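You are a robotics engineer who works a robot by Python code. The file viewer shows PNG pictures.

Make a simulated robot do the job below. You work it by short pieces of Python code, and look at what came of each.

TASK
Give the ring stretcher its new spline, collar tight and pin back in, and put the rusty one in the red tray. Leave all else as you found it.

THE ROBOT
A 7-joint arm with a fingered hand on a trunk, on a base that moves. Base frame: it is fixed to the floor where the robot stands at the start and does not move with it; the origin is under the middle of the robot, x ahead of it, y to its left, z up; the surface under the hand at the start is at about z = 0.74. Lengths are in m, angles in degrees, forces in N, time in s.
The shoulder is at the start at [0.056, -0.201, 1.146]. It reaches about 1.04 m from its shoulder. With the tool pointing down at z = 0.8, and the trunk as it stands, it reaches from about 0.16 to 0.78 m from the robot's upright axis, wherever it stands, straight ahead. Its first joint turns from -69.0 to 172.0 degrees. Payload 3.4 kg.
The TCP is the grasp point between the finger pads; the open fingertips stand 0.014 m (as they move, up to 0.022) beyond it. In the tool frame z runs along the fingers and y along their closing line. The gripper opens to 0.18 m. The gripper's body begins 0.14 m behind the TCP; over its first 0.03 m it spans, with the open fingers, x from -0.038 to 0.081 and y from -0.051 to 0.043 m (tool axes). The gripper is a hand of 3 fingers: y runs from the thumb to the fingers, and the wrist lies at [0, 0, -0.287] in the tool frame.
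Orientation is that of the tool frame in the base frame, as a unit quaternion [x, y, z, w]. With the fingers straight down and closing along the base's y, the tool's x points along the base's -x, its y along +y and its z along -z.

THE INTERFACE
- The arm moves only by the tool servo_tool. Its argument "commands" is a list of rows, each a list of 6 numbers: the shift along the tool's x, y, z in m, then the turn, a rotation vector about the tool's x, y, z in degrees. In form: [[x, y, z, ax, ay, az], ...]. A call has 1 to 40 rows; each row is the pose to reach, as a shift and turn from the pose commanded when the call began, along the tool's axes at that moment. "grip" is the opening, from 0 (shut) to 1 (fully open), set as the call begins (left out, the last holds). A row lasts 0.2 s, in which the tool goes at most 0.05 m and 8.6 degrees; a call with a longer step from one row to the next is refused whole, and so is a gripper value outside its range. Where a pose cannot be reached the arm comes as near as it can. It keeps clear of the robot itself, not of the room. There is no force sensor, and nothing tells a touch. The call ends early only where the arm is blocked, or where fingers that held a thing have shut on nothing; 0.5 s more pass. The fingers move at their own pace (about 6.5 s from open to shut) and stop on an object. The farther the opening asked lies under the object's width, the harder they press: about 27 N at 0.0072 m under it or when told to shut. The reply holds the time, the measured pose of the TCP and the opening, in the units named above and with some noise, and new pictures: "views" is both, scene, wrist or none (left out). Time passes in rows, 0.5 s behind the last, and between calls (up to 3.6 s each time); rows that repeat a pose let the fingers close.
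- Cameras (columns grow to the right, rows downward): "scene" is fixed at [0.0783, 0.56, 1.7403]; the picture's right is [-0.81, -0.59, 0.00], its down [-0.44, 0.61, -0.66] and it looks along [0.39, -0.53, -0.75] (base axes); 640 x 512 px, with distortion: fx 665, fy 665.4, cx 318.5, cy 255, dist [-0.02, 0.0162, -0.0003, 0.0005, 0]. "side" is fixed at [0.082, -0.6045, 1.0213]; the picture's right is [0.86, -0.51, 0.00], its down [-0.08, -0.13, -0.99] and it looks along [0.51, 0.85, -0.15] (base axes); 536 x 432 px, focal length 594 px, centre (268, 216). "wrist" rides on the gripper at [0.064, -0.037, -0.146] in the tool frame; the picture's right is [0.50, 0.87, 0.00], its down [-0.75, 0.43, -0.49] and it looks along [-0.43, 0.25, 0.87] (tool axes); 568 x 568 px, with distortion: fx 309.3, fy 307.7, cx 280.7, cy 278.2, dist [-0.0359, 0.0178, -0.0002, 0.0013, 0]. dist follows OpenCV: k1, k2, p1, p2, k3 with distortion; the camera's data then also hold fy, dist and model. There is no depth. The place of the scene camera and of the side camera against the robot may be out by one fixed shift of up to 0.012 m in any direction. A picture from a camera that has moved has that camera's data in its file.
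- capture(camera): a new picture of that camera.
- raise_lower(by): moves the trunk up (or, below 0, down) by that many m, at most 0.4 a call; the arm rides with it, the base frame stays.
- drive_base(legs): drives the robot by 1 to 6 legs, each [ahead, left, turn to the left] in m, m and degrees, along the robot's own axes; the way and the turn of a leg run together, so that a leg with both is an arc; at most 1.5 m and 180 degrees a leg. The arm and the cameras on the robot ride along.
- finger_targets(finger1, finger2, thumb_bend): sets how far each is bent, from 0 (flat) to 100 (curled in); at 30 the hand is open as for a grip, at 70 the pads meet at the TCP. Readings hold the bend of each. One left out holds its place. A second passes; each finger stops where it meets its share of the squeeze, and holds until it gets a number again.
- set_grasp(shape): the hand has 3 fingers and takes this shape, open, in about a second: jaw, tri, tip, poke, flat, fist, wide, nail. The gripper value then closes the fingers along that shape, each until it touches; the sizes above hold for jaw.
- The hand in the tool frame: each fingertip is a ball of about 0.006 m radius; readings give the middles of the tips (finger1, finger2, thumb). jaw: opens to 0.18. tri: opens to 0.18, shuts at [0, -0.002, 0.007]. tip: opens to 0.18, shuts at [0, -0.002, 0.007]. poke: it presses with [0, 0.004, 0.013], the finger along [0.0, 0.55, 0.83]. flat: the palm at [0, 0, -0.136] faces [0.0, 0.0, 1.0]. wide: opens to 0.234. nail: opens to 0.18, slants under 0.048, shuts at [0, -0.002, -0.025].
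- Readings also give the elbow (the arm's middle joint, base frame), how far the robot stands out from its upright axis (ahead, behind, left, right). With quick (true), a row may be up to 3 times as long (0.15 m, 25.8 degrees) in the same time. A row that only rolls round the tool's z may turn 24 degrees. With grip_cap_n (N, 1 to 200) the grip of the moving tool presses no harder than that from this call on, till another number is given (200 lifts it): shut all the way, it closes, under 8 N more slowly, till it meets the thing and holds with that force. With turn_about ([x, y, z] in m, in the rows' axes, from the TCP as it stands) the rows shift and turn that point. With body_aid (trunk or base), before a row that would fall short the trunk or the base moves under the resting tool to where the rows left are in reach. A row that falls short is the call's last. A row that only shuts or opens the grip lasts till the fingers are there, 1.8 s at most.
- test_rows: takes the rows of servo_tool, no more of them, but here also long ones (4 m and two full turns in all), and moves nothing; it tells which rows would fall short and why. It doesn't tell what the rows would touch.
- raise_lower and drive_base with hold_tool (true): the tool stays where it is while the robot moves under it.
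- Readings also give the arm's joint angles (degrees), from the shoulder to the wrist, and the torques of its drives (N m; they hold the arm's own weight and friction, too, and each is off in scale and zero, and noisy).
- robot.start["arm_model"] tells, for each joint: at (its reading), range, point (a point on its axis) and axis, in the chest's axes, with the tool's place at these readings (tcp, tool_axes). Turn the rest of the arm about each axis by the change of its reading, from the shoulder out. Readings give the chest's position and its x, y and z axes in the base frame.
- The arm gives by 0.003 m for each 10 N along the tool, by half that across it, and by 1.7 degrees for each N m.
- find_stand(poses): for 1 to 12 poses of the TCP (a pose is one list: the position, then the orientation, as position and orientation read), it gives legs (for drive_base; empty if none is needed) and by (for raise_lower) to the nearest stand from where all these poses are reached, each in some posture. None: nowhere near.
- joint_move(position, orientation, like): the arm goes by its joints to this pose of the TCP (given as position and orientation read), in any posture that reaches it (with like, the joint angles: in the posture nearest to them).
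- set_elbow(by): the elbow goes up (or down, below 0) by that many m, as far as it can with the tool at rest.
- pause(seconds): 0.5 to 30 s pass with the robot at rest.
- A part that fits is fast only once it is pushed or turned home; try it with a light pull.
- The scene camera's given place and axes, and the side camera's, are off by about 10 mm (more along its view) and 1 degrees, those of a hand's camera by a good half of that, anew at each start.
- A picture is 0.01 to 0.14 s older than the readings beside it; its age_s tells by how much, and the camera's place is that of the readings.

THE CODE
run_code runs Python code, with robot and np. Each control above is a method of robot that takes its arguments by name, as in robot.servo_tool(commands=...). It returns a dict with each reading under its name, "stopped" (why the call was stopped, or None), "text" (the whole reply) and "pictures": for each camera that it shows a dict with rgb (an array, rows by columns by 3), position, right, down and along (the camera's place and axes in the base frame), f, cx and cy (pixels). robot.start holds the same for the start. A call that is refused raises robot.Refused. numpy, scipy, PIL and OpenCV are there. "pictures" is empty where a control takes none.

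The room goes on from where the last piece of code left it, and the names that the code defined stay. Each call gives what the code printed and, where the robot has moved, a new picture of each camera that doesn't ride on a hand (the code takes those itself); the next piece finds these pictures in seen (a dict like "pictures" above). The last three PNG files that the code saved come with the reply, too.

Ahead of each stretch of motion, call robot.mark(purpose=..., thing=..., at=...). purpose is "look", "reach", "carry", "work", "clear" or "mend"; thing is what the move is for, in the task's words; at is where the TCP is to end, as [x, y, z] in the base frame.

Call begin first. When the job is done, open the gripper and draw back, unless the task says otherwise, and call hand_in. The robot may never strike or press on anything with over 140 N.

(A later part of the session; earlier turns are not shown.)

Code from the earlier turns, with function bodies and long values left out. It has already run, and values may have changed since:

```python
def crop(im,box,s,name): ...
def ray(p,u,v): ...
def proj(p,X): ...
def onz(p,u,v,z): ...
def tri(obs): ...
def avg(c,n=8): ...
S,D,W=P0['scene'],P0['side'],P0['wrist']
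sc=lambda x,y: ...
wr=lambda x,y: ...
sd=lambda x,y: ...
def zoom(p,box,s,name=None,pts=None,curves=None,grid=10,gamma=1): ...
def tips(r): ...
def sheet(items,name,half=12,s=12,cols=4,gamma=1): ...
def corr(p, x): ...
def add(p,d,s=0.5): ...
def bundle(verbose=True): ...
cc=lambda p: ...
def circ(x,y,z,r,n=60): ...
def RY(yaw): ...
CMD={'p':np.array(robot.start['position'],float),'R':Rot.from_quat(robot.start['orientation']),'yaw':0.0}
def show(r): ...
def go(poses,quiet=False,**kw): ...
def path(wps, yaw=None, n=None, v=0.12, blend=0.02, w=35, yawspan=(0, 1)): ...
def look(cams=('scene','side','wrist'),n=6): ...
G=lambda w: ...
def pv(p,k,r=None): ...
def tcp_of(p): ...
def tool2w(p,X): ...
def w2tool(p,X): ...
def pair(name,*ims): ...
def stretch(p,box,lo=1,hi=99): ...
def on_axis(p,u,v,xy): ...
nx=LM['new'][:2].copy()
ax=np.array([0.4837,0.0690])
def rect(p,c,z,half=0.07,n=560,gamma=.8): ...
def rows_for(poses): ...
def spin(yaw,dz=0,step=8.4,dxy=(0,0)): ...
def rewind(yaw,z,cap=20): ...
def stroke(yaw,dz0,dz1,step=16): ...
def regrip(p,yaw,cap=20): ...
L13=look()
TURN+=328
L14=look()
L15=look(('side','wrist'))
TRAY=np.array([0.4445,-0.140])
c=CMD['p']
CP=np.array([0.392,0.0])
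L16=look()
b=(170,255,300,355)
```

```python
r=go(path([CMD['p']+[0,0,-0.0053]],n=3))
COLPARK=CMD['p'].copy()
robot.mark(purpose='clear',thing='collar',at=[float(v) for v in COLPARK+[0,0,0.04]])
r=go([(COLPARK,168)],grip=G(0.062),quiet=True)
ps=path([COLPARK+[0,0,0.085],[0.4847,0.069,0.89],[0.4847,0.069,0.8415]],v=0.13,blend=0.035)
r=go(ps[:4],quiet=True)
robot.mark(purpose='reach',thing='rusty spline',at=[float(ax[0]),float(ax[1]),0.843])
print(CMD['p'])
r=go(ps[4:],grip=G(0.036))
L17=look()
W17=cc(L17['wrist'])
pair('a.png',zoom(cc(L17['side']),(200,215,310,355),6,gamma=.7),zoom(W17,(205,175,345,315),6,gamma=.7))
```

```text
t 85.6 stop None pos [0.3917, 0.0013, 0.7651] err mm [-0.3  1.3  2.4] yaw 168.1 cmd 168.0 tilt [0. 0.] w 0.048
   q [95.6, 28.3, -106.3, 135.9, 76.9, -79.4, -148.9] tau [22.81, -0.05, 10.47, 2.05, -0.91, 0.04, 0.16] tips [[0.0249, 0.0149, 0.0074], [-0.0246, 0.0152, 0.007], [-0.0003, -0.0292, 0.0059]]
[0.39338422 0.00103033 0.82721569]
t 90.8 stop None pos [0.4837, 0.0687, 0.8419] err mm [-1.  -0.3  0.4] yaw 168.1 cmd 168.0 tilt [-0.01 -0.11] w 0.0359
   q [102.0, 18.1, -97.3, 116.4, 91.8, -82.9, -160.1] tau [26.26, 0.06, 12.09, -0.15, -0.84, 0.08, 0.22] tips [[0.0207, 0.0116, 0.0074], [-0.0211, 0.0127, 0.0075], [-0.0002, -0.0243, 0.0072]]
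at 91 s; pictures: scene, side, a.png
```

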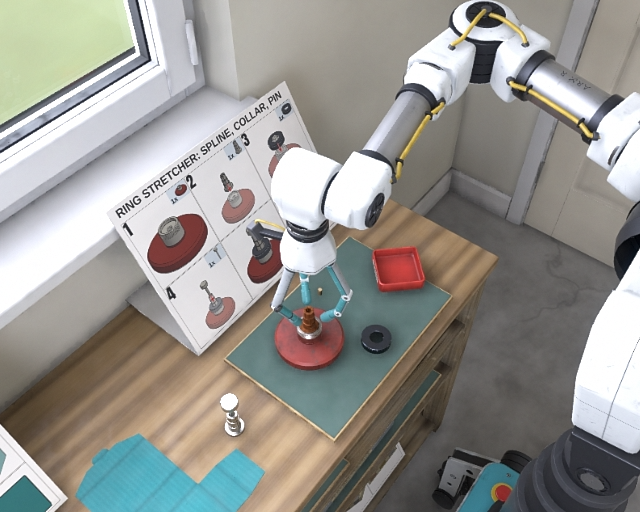

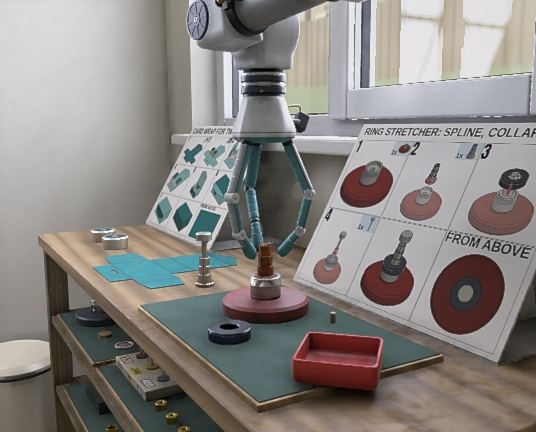

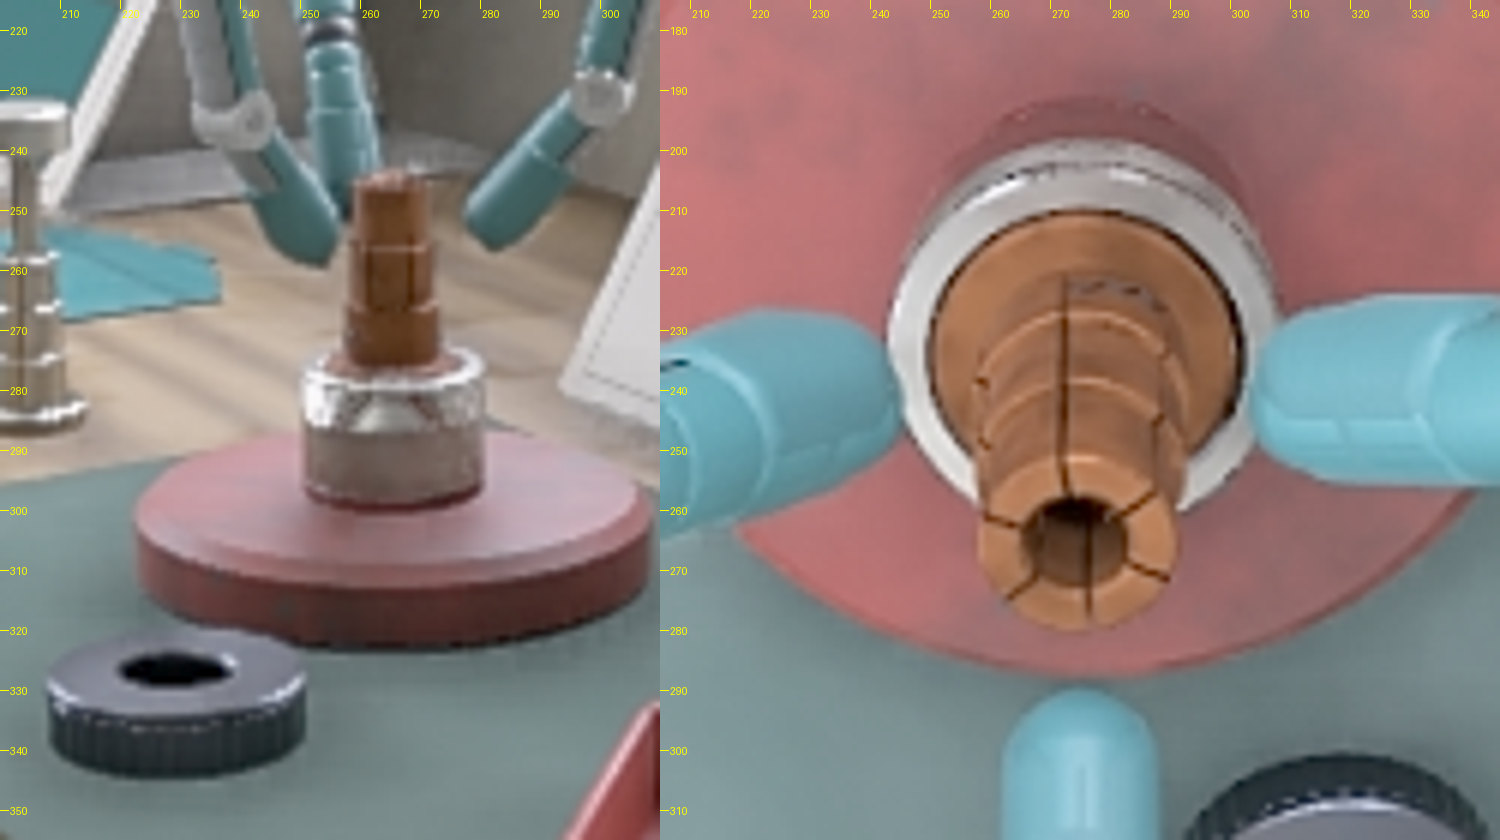

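```python
p=CMD['p']+[0.0006,0.0002,0.0003]
r=go([(p,168)]*5,grip=0,grip_cap_n=12)
SEAT=CMD['p'].copy()
L18=look(('side','wrist'))
robot.mark(purpose='carry',thing='rusty spline',at=[float(TRAY[0]),float(TRAY[1]),0.80])
r=go(path([SEAT+[0,0,0.02]],n=5))
L19=look()
pair('a.png',zoom(cc(L18['side']),(235,215,295,305),8,gamma=.7),zoom(cc(L18['wrist']),(225,185,325,295),6.5,gamma=.7))
pair('b.png',zoom(cc(L19['side']),(235,215,295,305),8,gamma=.7),zoom(cc(L19['wrist']),(225,185,325,295),6.5,gamma=.7))
```

```text
t 93.1 stop None pos [0.4848, 0.0696, 0.8426] err mm [-0.5  0.4  0.8] yaw 168.1 cmd 168 tilt [0. 0.] w 0.0141
   q [102.0, 18.0, -97.2, 116.1, 91.8, -83.0, -160.2] tau [27.17, 0.27, 12.75, -0.24, -0.89, -0.04, 0.12] tips [[0.0115, 0.0057, 0.007], [-0.0101, 0.0055, 0.0067], [-0.0002, -0.0119, 0.0062]]
t 94.5 stop None pos [0.4835, 0.0709, 0.8635] err mm [-1.8  1.7  1.7] yaw 168.1 cmd 168.0 tilt [0. 0.] w 0.0141
   q [104.1, 18.1, -96.0, 116.3, 94.4, -83.8, -160.5] tau [27.96, 1.12, 12.99, -0.28, -0.78, -0.08, 0.12] tips [[0.011, 0.0074, 0.0063], [-0.0101, 0.0055, 0.0067], [-0.0002, -0.0119, 0.0062]]
at 95 s; pictures: scene, side, a.png, b.png
```

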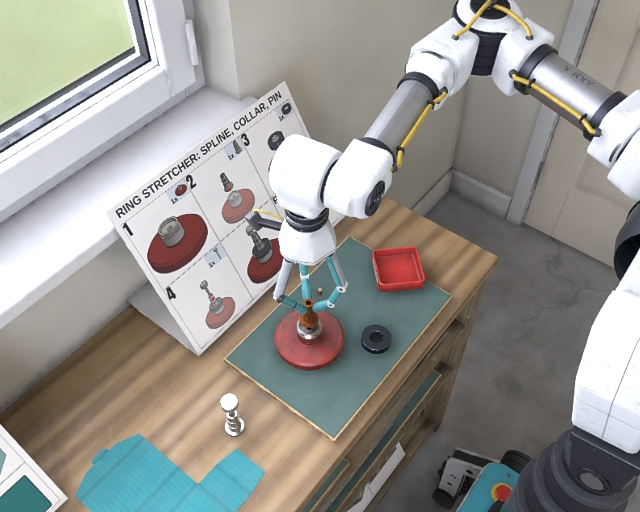

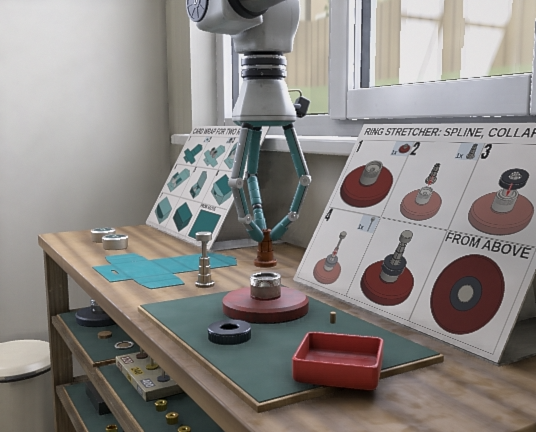

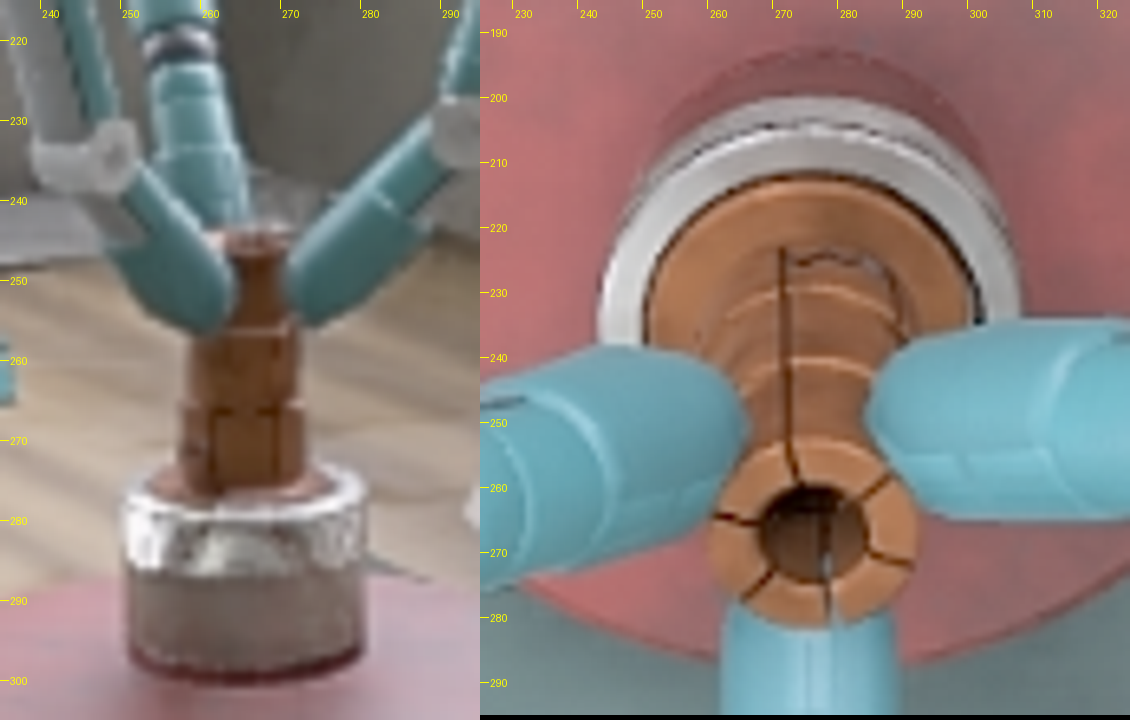

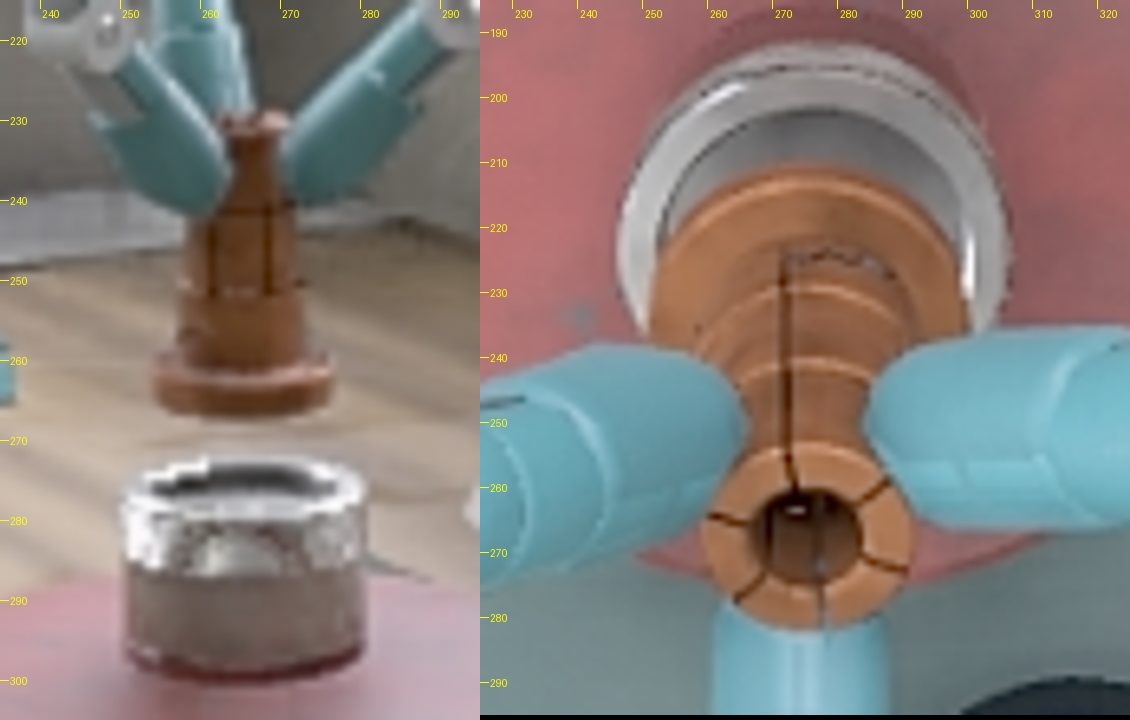

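```python
c=CMD['p']
r=go(path([[TRAY[0],TRAY[1],0.862],[TRAY[0],TRAY[1],0.802]],v=0.14,blend=0.035))
L20=look()
t=tcp_of(L20['wrist'])[0];print(t)
zoom(cc(L20['side']),(280,290,400,400),8,'a.png',gamma=.6,curves=[circ(*t[:2],0.753,0.016)])
zoom(cc(L20['wrist']),(150,110,400,360),4,'b.png',gamma=.8)
```

```text
t 97.6 stop None pos [0.4439, -0.1389, 0.8036] err mm [-0.6  1.1  1.6] yaw 167.9 cmd 168.0 tilt [-0.01 -0.11] w 0.0141
   q [99.6, 50.5, -103.3, 137.2, 82.8, -81.4, -170.9] tau [21.06, -0.46, 10.85, 1.34, -0.92, 0.12, 0.17] tips [[0.011, 0.0062, 0.0071], [-0.0101, 0.0055, 0.0067], [-0.0002, -0.0119, 0.0062]]
[ 0.44189028 -0.13849525  0.80306967]
at 98 s; pictures: scene, side, a.png, b.png
```

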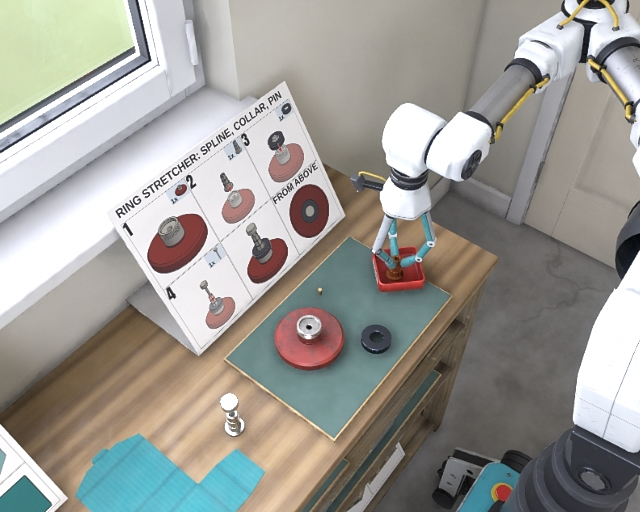

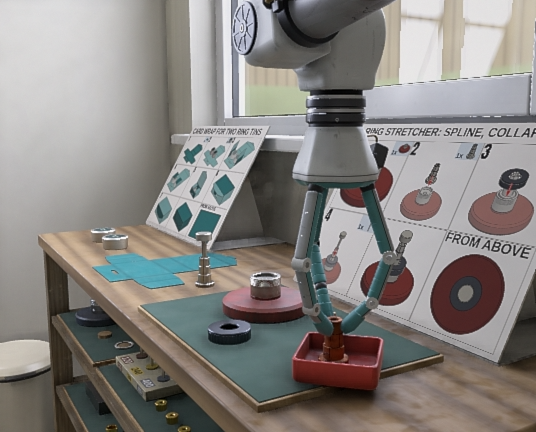

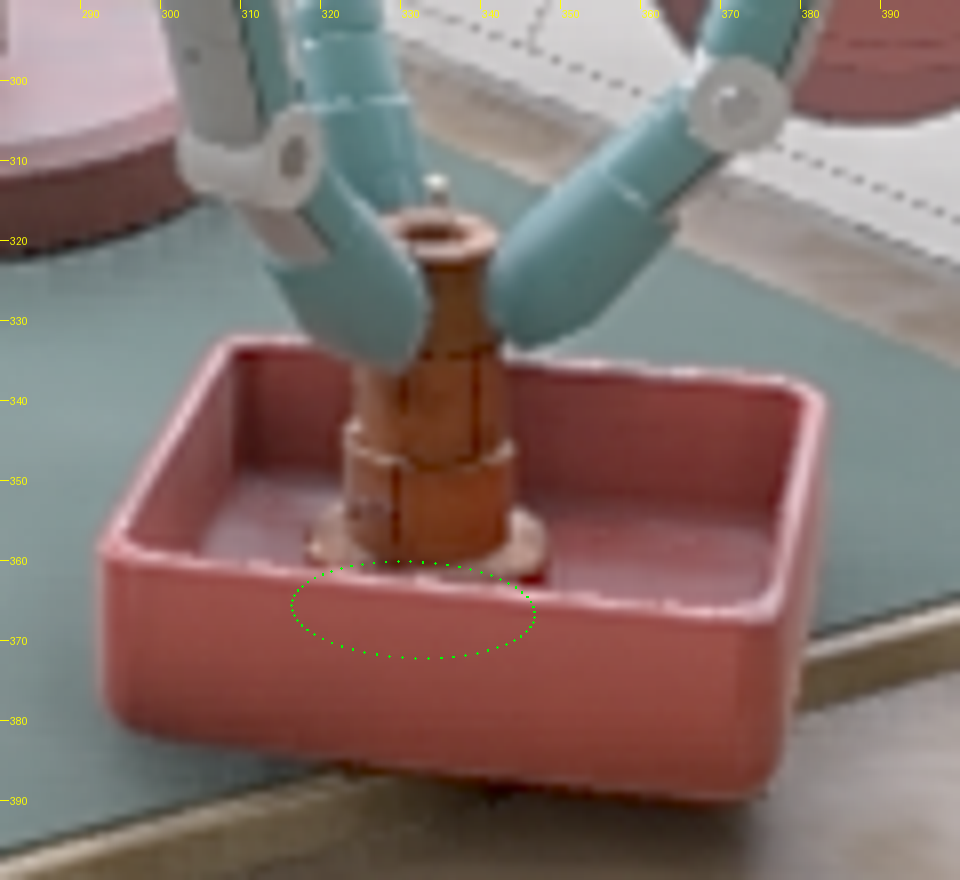

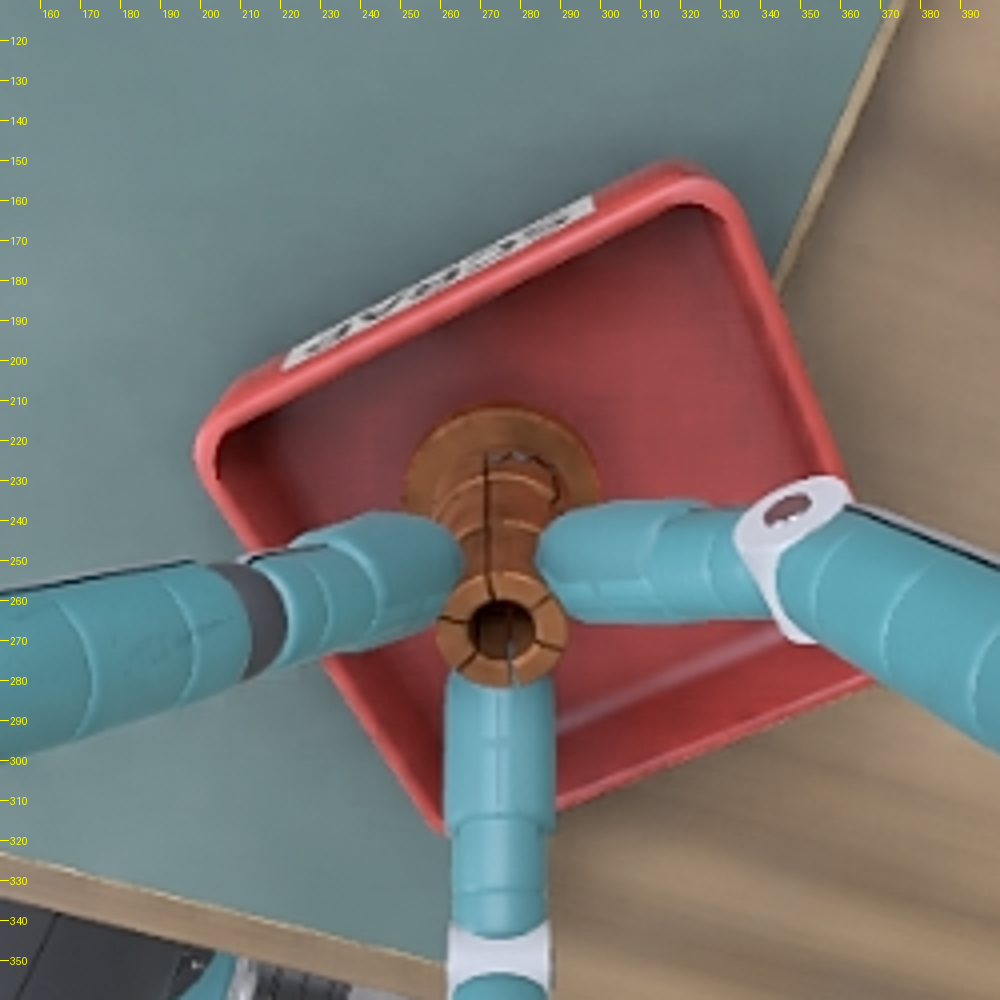

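```python
r=go(path([CMD['p']+[0,0,-0.0052]],n=3))
L21=look(('side','wrist'))
b=(305,300,365,375)
pair('a.png',zoom(cc(L20['side']),b,9,gamma=.6),zoom(cc(L21['side']),b,9,gamma=.6))
b1=(185,222,225,295);b3=(212,388,252,442)
pair('b.png',zoom(cc(L20['side']),b1,12,grid=5),zoom(cc(L20['scene']),b3,16,grid=5))
```

```text
t 98.4 stop None pos [0.4439, -0.1388, 0.8018] err mm [-0.6  1.2  5. ] yaw 168.1 cmd 168.0 tilt [ 0.11 -0.01] w 0.0142
   q [99.2, 50.6, -103.5, 137.0, 82.3, -81.2, -171.1] tau [17.78, -0.32, 7.6, 0.38, -0.72, 0.01, 0.12] tips [[0.011, 0.0062, 0.0071], [-0.0101, 0.0055, 0.0067], [-0.0002, -0.0119, 0.0062]]
at 98 s; pictures: scene, side, a.png, b.png
```

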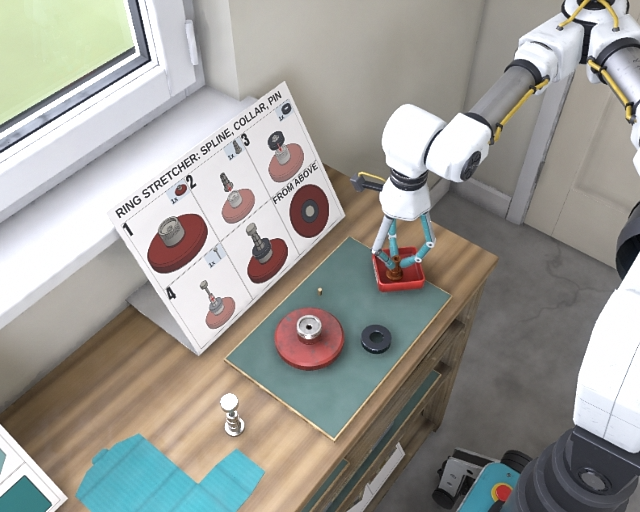

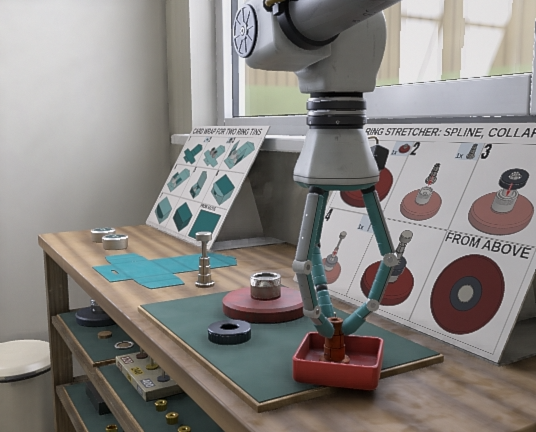

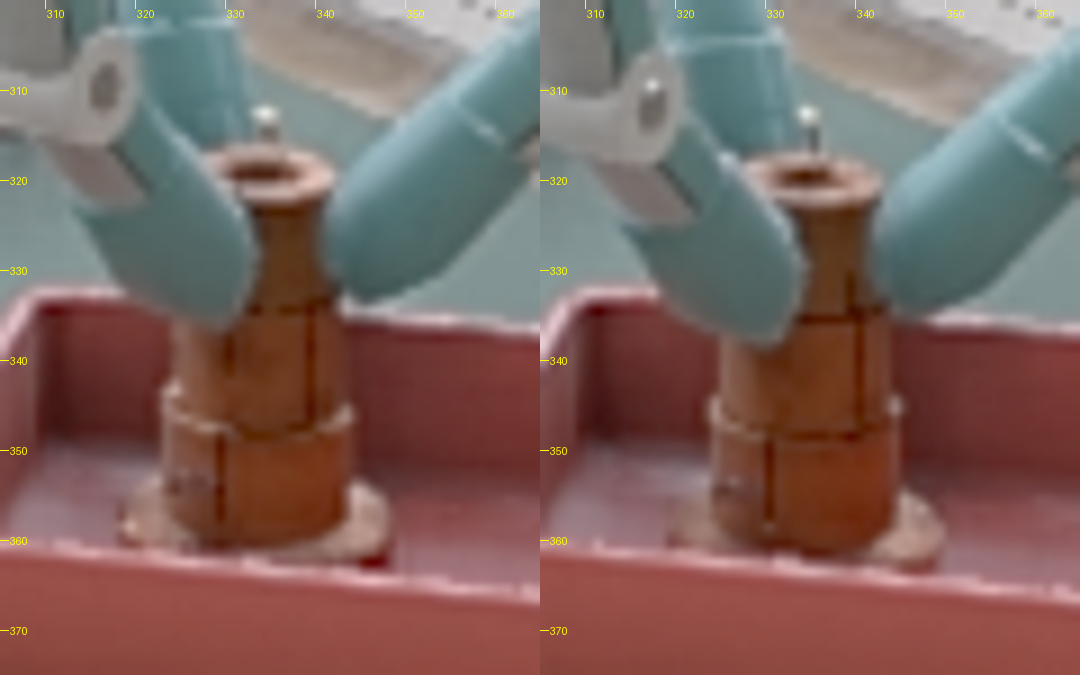

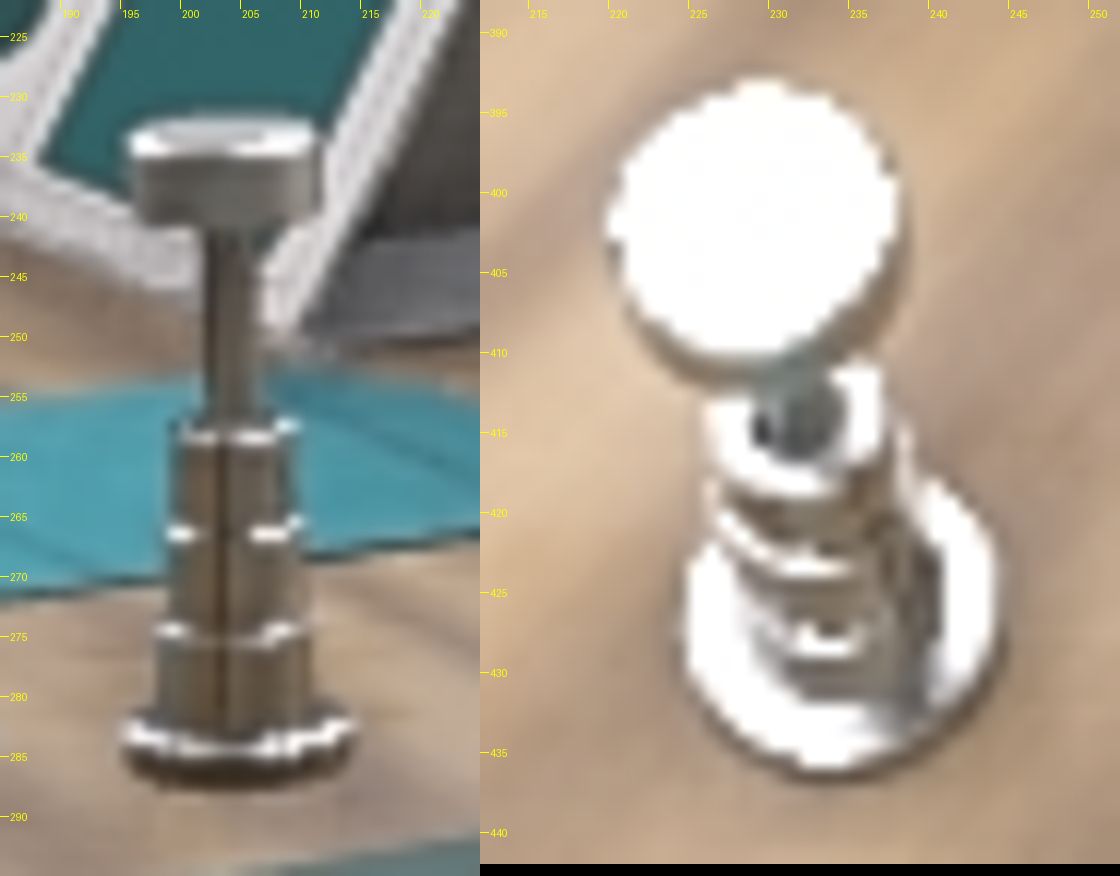

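```python
hd=tri([(cc(L20['side']),203.7,233.2),(cc(L20['scene']),229.1,401.4)]);print(hd); hd=hd[0]
p=CMD['p']+[0,0,0.003]
robot.mark(purpose='clear',thing='rusty spline',at=[float(v) for v in p+[0,0,0.04]])
r=go([(p,168)]*3,grip=G(0.044))
robot.mark(purpose='reach',thing='pin',at=[float(hd[0]),float(hd[1]),0.832])
t=hd[:2]+[0.001,-0.001]
r=go(path([p+[0,0,0.07],[t[0],t[1],0.885],[t[0],t[1],0.8308]],yaw=162,v=0.18,blend=0.035))
L22=look()
W22=cc(L22['wrist'])
pair('a.png',zoom(cc(L22['side']),(175,205,235,295),8,gamma=.7),zoom(W22,(215,185,335,315),6,gamma=.9))
pair('b.png',zoom(cc(L22['side']),(305,300,365,375),9,gamma=.6),zoom(cc(L22['scene']),(370,240,430,300),11,gamma=.7))
```

```text
(array([0.4831394 , 0.26580145, 0.83021003]), [0.0, 0.0])
t 99.7 stop None pos [0.4451, -0.1386, 0.8013] err mm [0.6 1.4 1.5] yaw 168.1 cmd 168 tilt [0. 0.] w 0.0444
   q [99.1, 50.5, -103.5, 136.9, 82.3, -81.2, -171.1] tau [21.58, -0.75, 10.63, 1.45, -0.79, -0.03, 0.17] tips [[0.0247, 0.0141, 0.007], [-0.0254, 0.0138, 0.0066], [-0.0001, -0.0278, 0.0066]]
t 104.3 stop None pos [0.4827, 0.2673, 0.8334] err mm [-1.4  2.5  2.6] yaw 162.1 cmd 162.0 tilt [ 0.1  -0.13] w 0.0435
   q [101.0, -11.4, -97.3, 86.6, 94.2, -82.3, -154.6] tau [26.68, 1.04, 12.3, -0.45, -0.76, -0.04, 0.1] tips [[0.0247, 0.0141, 0.007], [-0.0254, 0.0138, 0.0066], [0.0001, -0.0287, 0.0079]]
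at 104 s; pictures: scene, side, a.png, b.png
```

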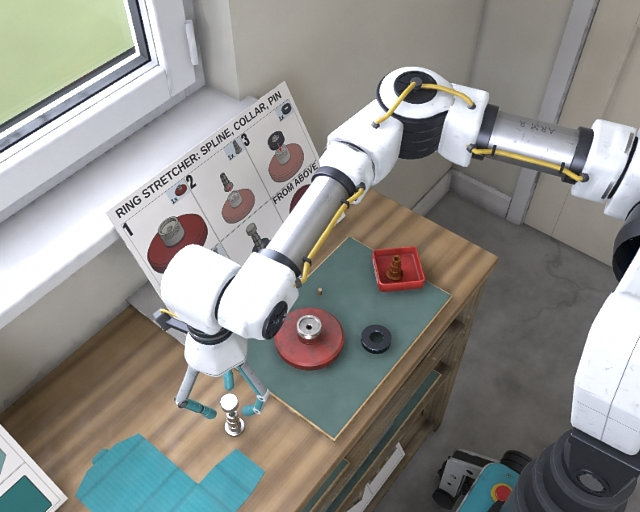

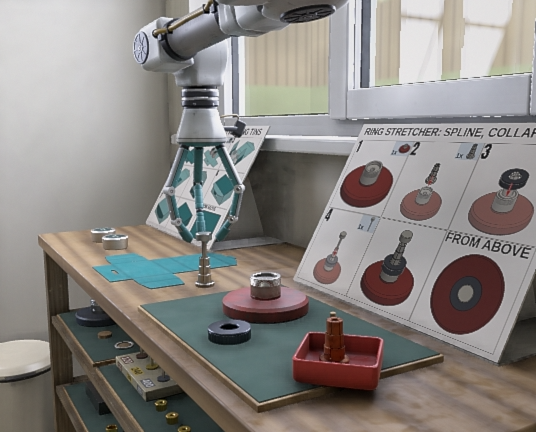

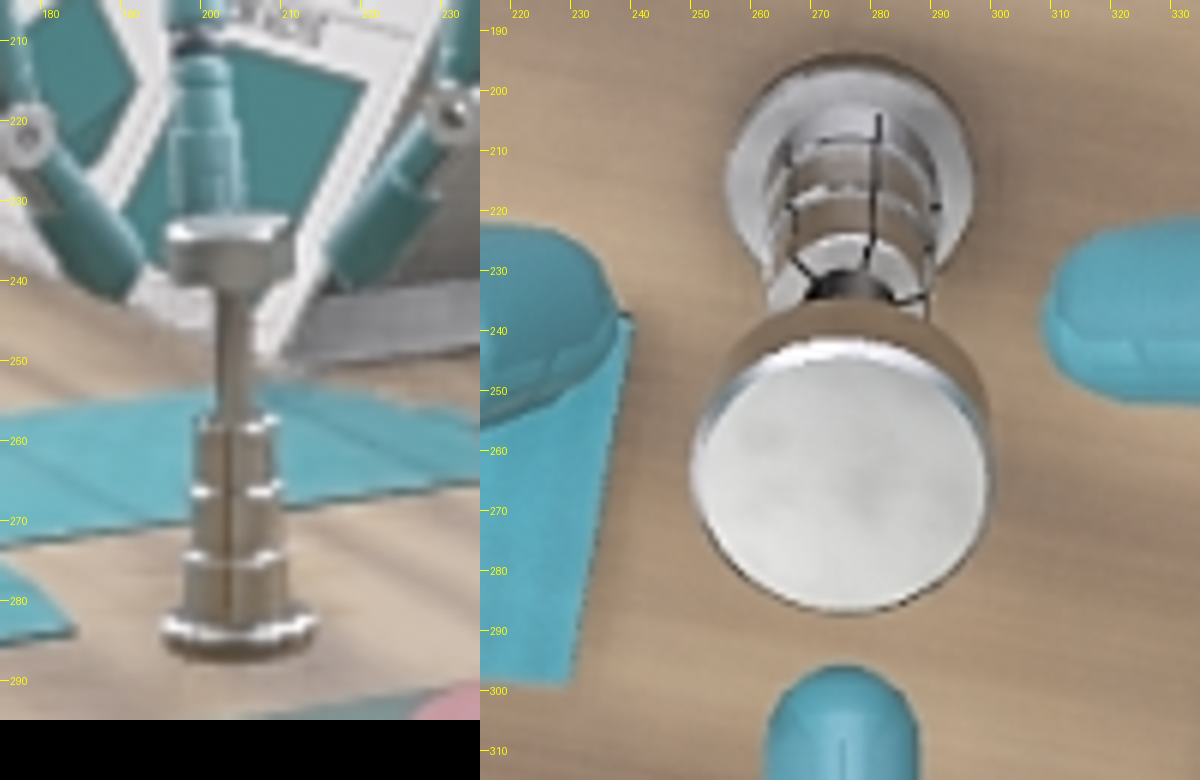

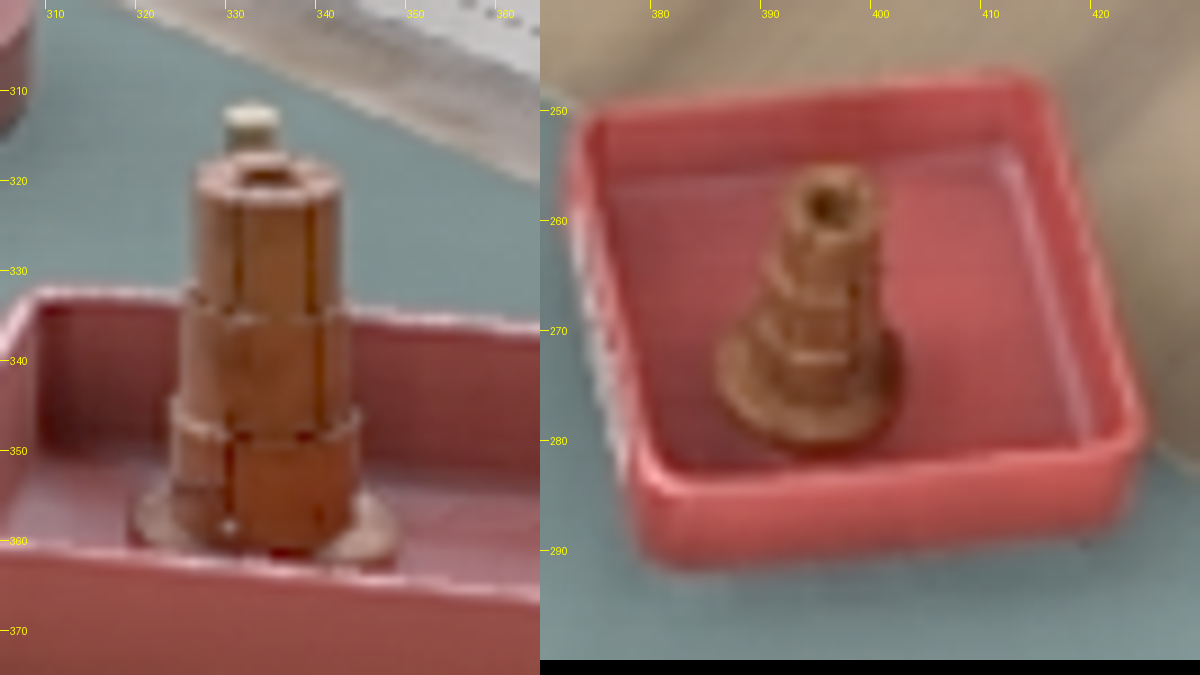

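```python
RB=tri([(cc(L22['side']),334.6,319.6),(cc(L22['scene']),396.2,258.5)]);print(RB);RB=RB[0]
p=CMD['p']+[0.0002,-0.0003,0]
r=go([(p,162)]*6,grip=0,grip_cap_n=12)
robot.mark(purpose='carry',thing='pin',at=[float(RB[0]),float(RB[1]),0.847])
t=RB[:2]+[0.0006,-0.0011]
ps=path([p+[0,0,0.095],[t[0],t[1],0.928],[t[0],t[1],0.902]],v=0.15,blend=0.03)
k=[i for i,q in enumerate(ps) if q[0][2]>p[2]+0.055][0]+1
r=go(ps[:k])
L23=look(('side','wrist'))
pair('a.png',zoom(cc(L23['side']),(175,175,235,295),7,gamma=.7),zoom(cc(L23['wrist']),(215,165,335,305),6,gamma=.9))
```

```text
(array([ 0.44536971, -0.13870801,  0.80380093]), [0.0003, 0.0003])
t 106.7 stop None pos [0.4843, 0.2668, 0.8322] err mm [-0.   2.3  1.4] yaw 162.1 cmd 162 tilt [ 0.11 -0.02] w 0.0232
   q [101.0, -11.2, -97.3, 86.9, 94.1, -82.3, -154.5] tau [27.03, 1.12, 12.8, -0.66, -0.77, 0.0, 0.11] tips [[0.0147, 0.0089, 0.0071], [-0.0159, 0.0093, 0.0061], [0.0003, -0.0149, 0.006]]
t 108.4 stop None pos [0.4831, 0.2656, 0.8959] err mm [-1.2  1.1  1. ] yaw 162.1 cmd 162.0 tilt [ 0.11 -0.02] w 0.0232
   q [105.7, -10.7, -92.4, 86.6, 98.5, -86.6, -155.1] tau [27.44, 1.65, 12.32, -1.39, -0.8, -0.12, 0.07] tips [[0.0147, 0.0089, 0.0071], [-0.015, 0.0091, 0.0076], [0.0003, -0.0149, 0.006]]
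at 108 s; pictures: scene, side, a.png
```

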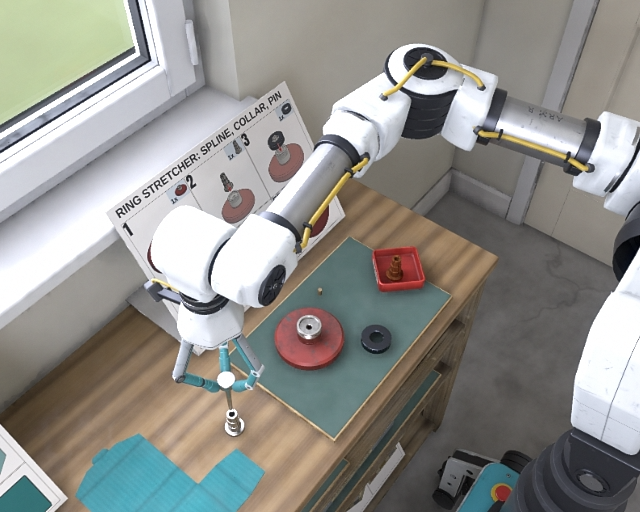

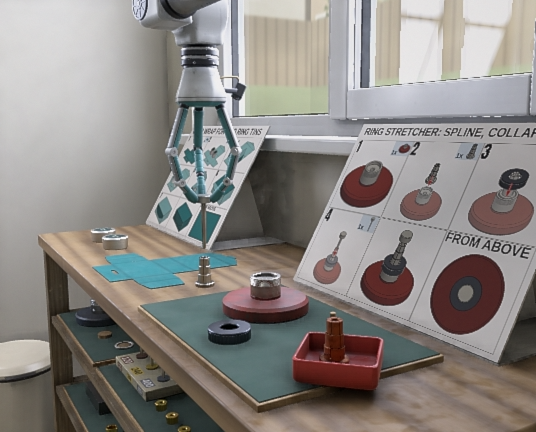

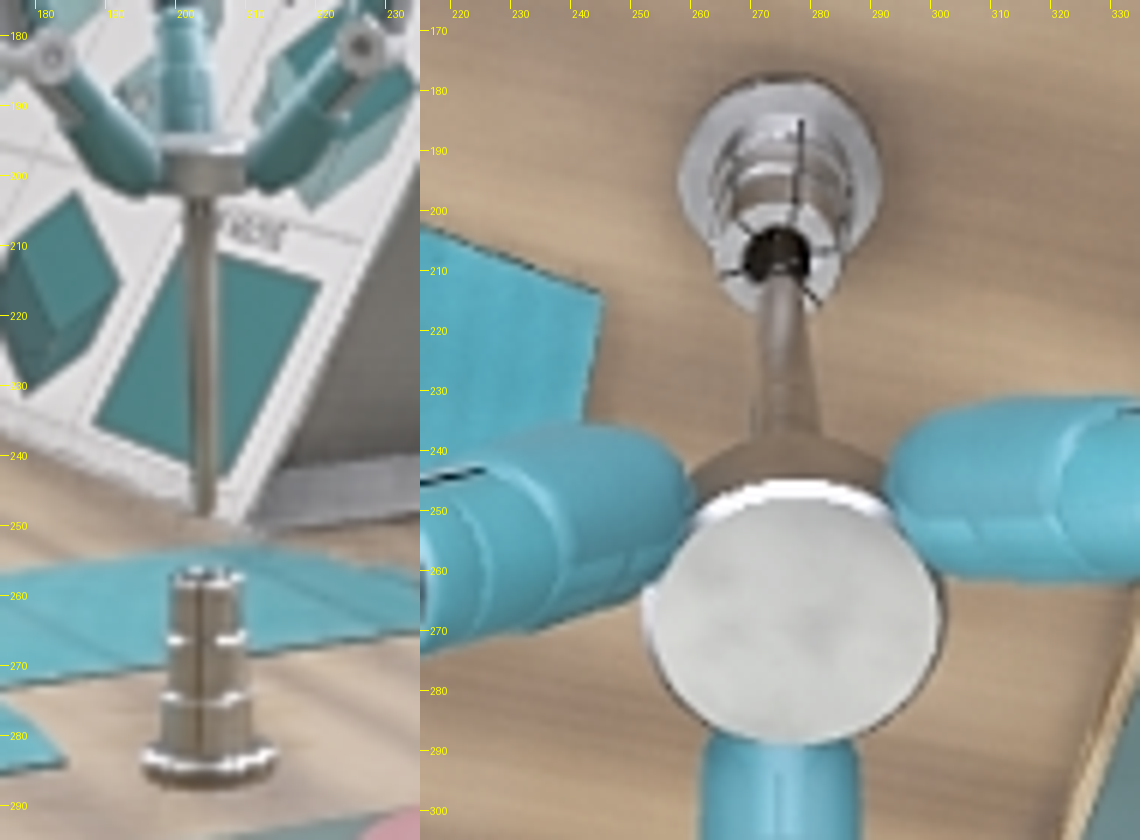

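```python
c=CMD['p']
r=go(path([[c[0],c[1]-0.01,0.928],[t[0],t[1],0.928],[t[0],t[1],0.899]],v=0.16,blend=0.03))
L24=look()
b1=(315,285,355,345);b2=(255,190,295,245);b3=(381,235,411,285)
pair('a.png',zoom(cc(L24['side']),b1,13,grid=5,gamma=.7),zoom(cc(L24['wrist']),b2,14,grid=5,gamma=.7),zoom(cc(L24['scene']),b3,15,grid=5,gamma=.8))
```

```text
t 113.2 stop None pos [0.4455, -0.1377, 0.9005] err mm [-0.5  2.1  1.5] yaw 162.1 cmd 162.0 tilt [ 0.11 -0.02] w 0.0225
   q [106.1, 51.2, -91.7, 137.3, 97.7, -89.7, -166.1] tau [21.75, -1.47, 11.3, -0.74, -0.73, -0.1, 0.17] tips [[0.0147, 0.0089, 0.0071], [-0.015, 0.0091, 0.0076], [0.0007, -0.0153, 0.0073]]
at 113 s; pictures: scene, side, a.png
```

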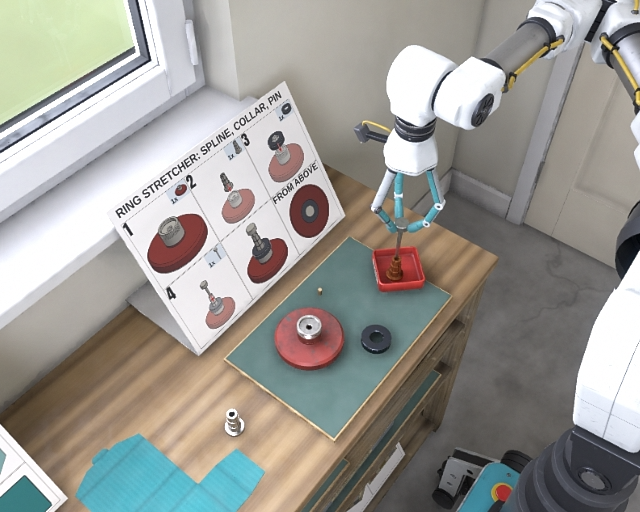

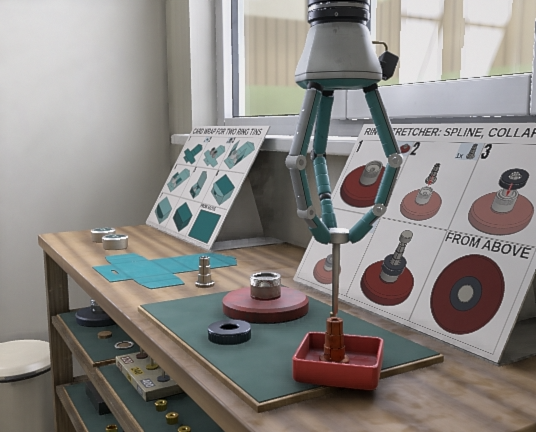

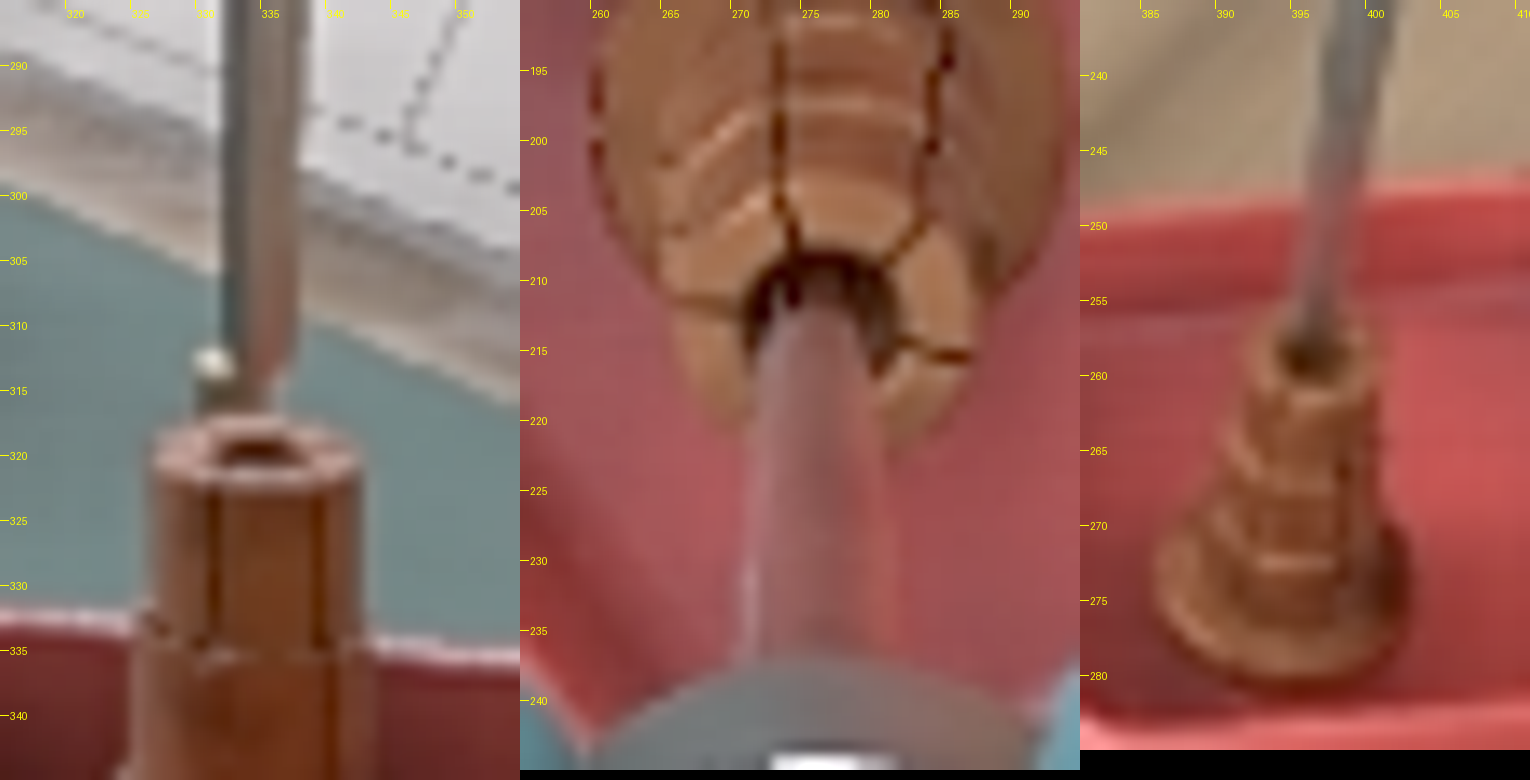

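```python
c=CMD['p']
r=go(path([c+[-0.0003,-0.0004,-0.005],c+[0,-0.0004,-0.053]],n=12,blend=0.003))
L25=look()
b1=(305,265,365,375);b2=(245,185,305,295);b3=(376,215,421,290)
pair('a.png',zoom(cc(L25['side']),b1,8,gamma=.7),zoom(cc(L25['wrist']),b2,8,gamma=.7),zoom(cc(L25['scene']),b3,11,gamma=.8))
pair('b.png',zoom(cc(L25['side']),(190,250,220,295),16,grid=5),zoom(cc(L25['scene']),(218,402,248,442),18,grid=5),zoom(cc(L25['scene']),(290,308,330,348),16,grid=5))
```

```text
t 116.0 stop None pos [0.4446, -0.1387, 0.847] err mm [-1.4  1.5  1. ] yaw 162.1 cmd 162.0 tilt [ 0.11 -0.02] w 0.0225
   q [101.3, 51.5, -96.4, 138.0, 89.3, -86.1, -165.6] tau [20.72, 0.09, 10.68, 0.45, -0.87, -0.06, 0.13] tips [[0.0147, 0.0089, 0.0071], [-0.015, 0.0091, 0.0076], [0.0007, -0.0153, 0.0073]]
at 116 s; pictures: scene, side, a.png, b.png
```

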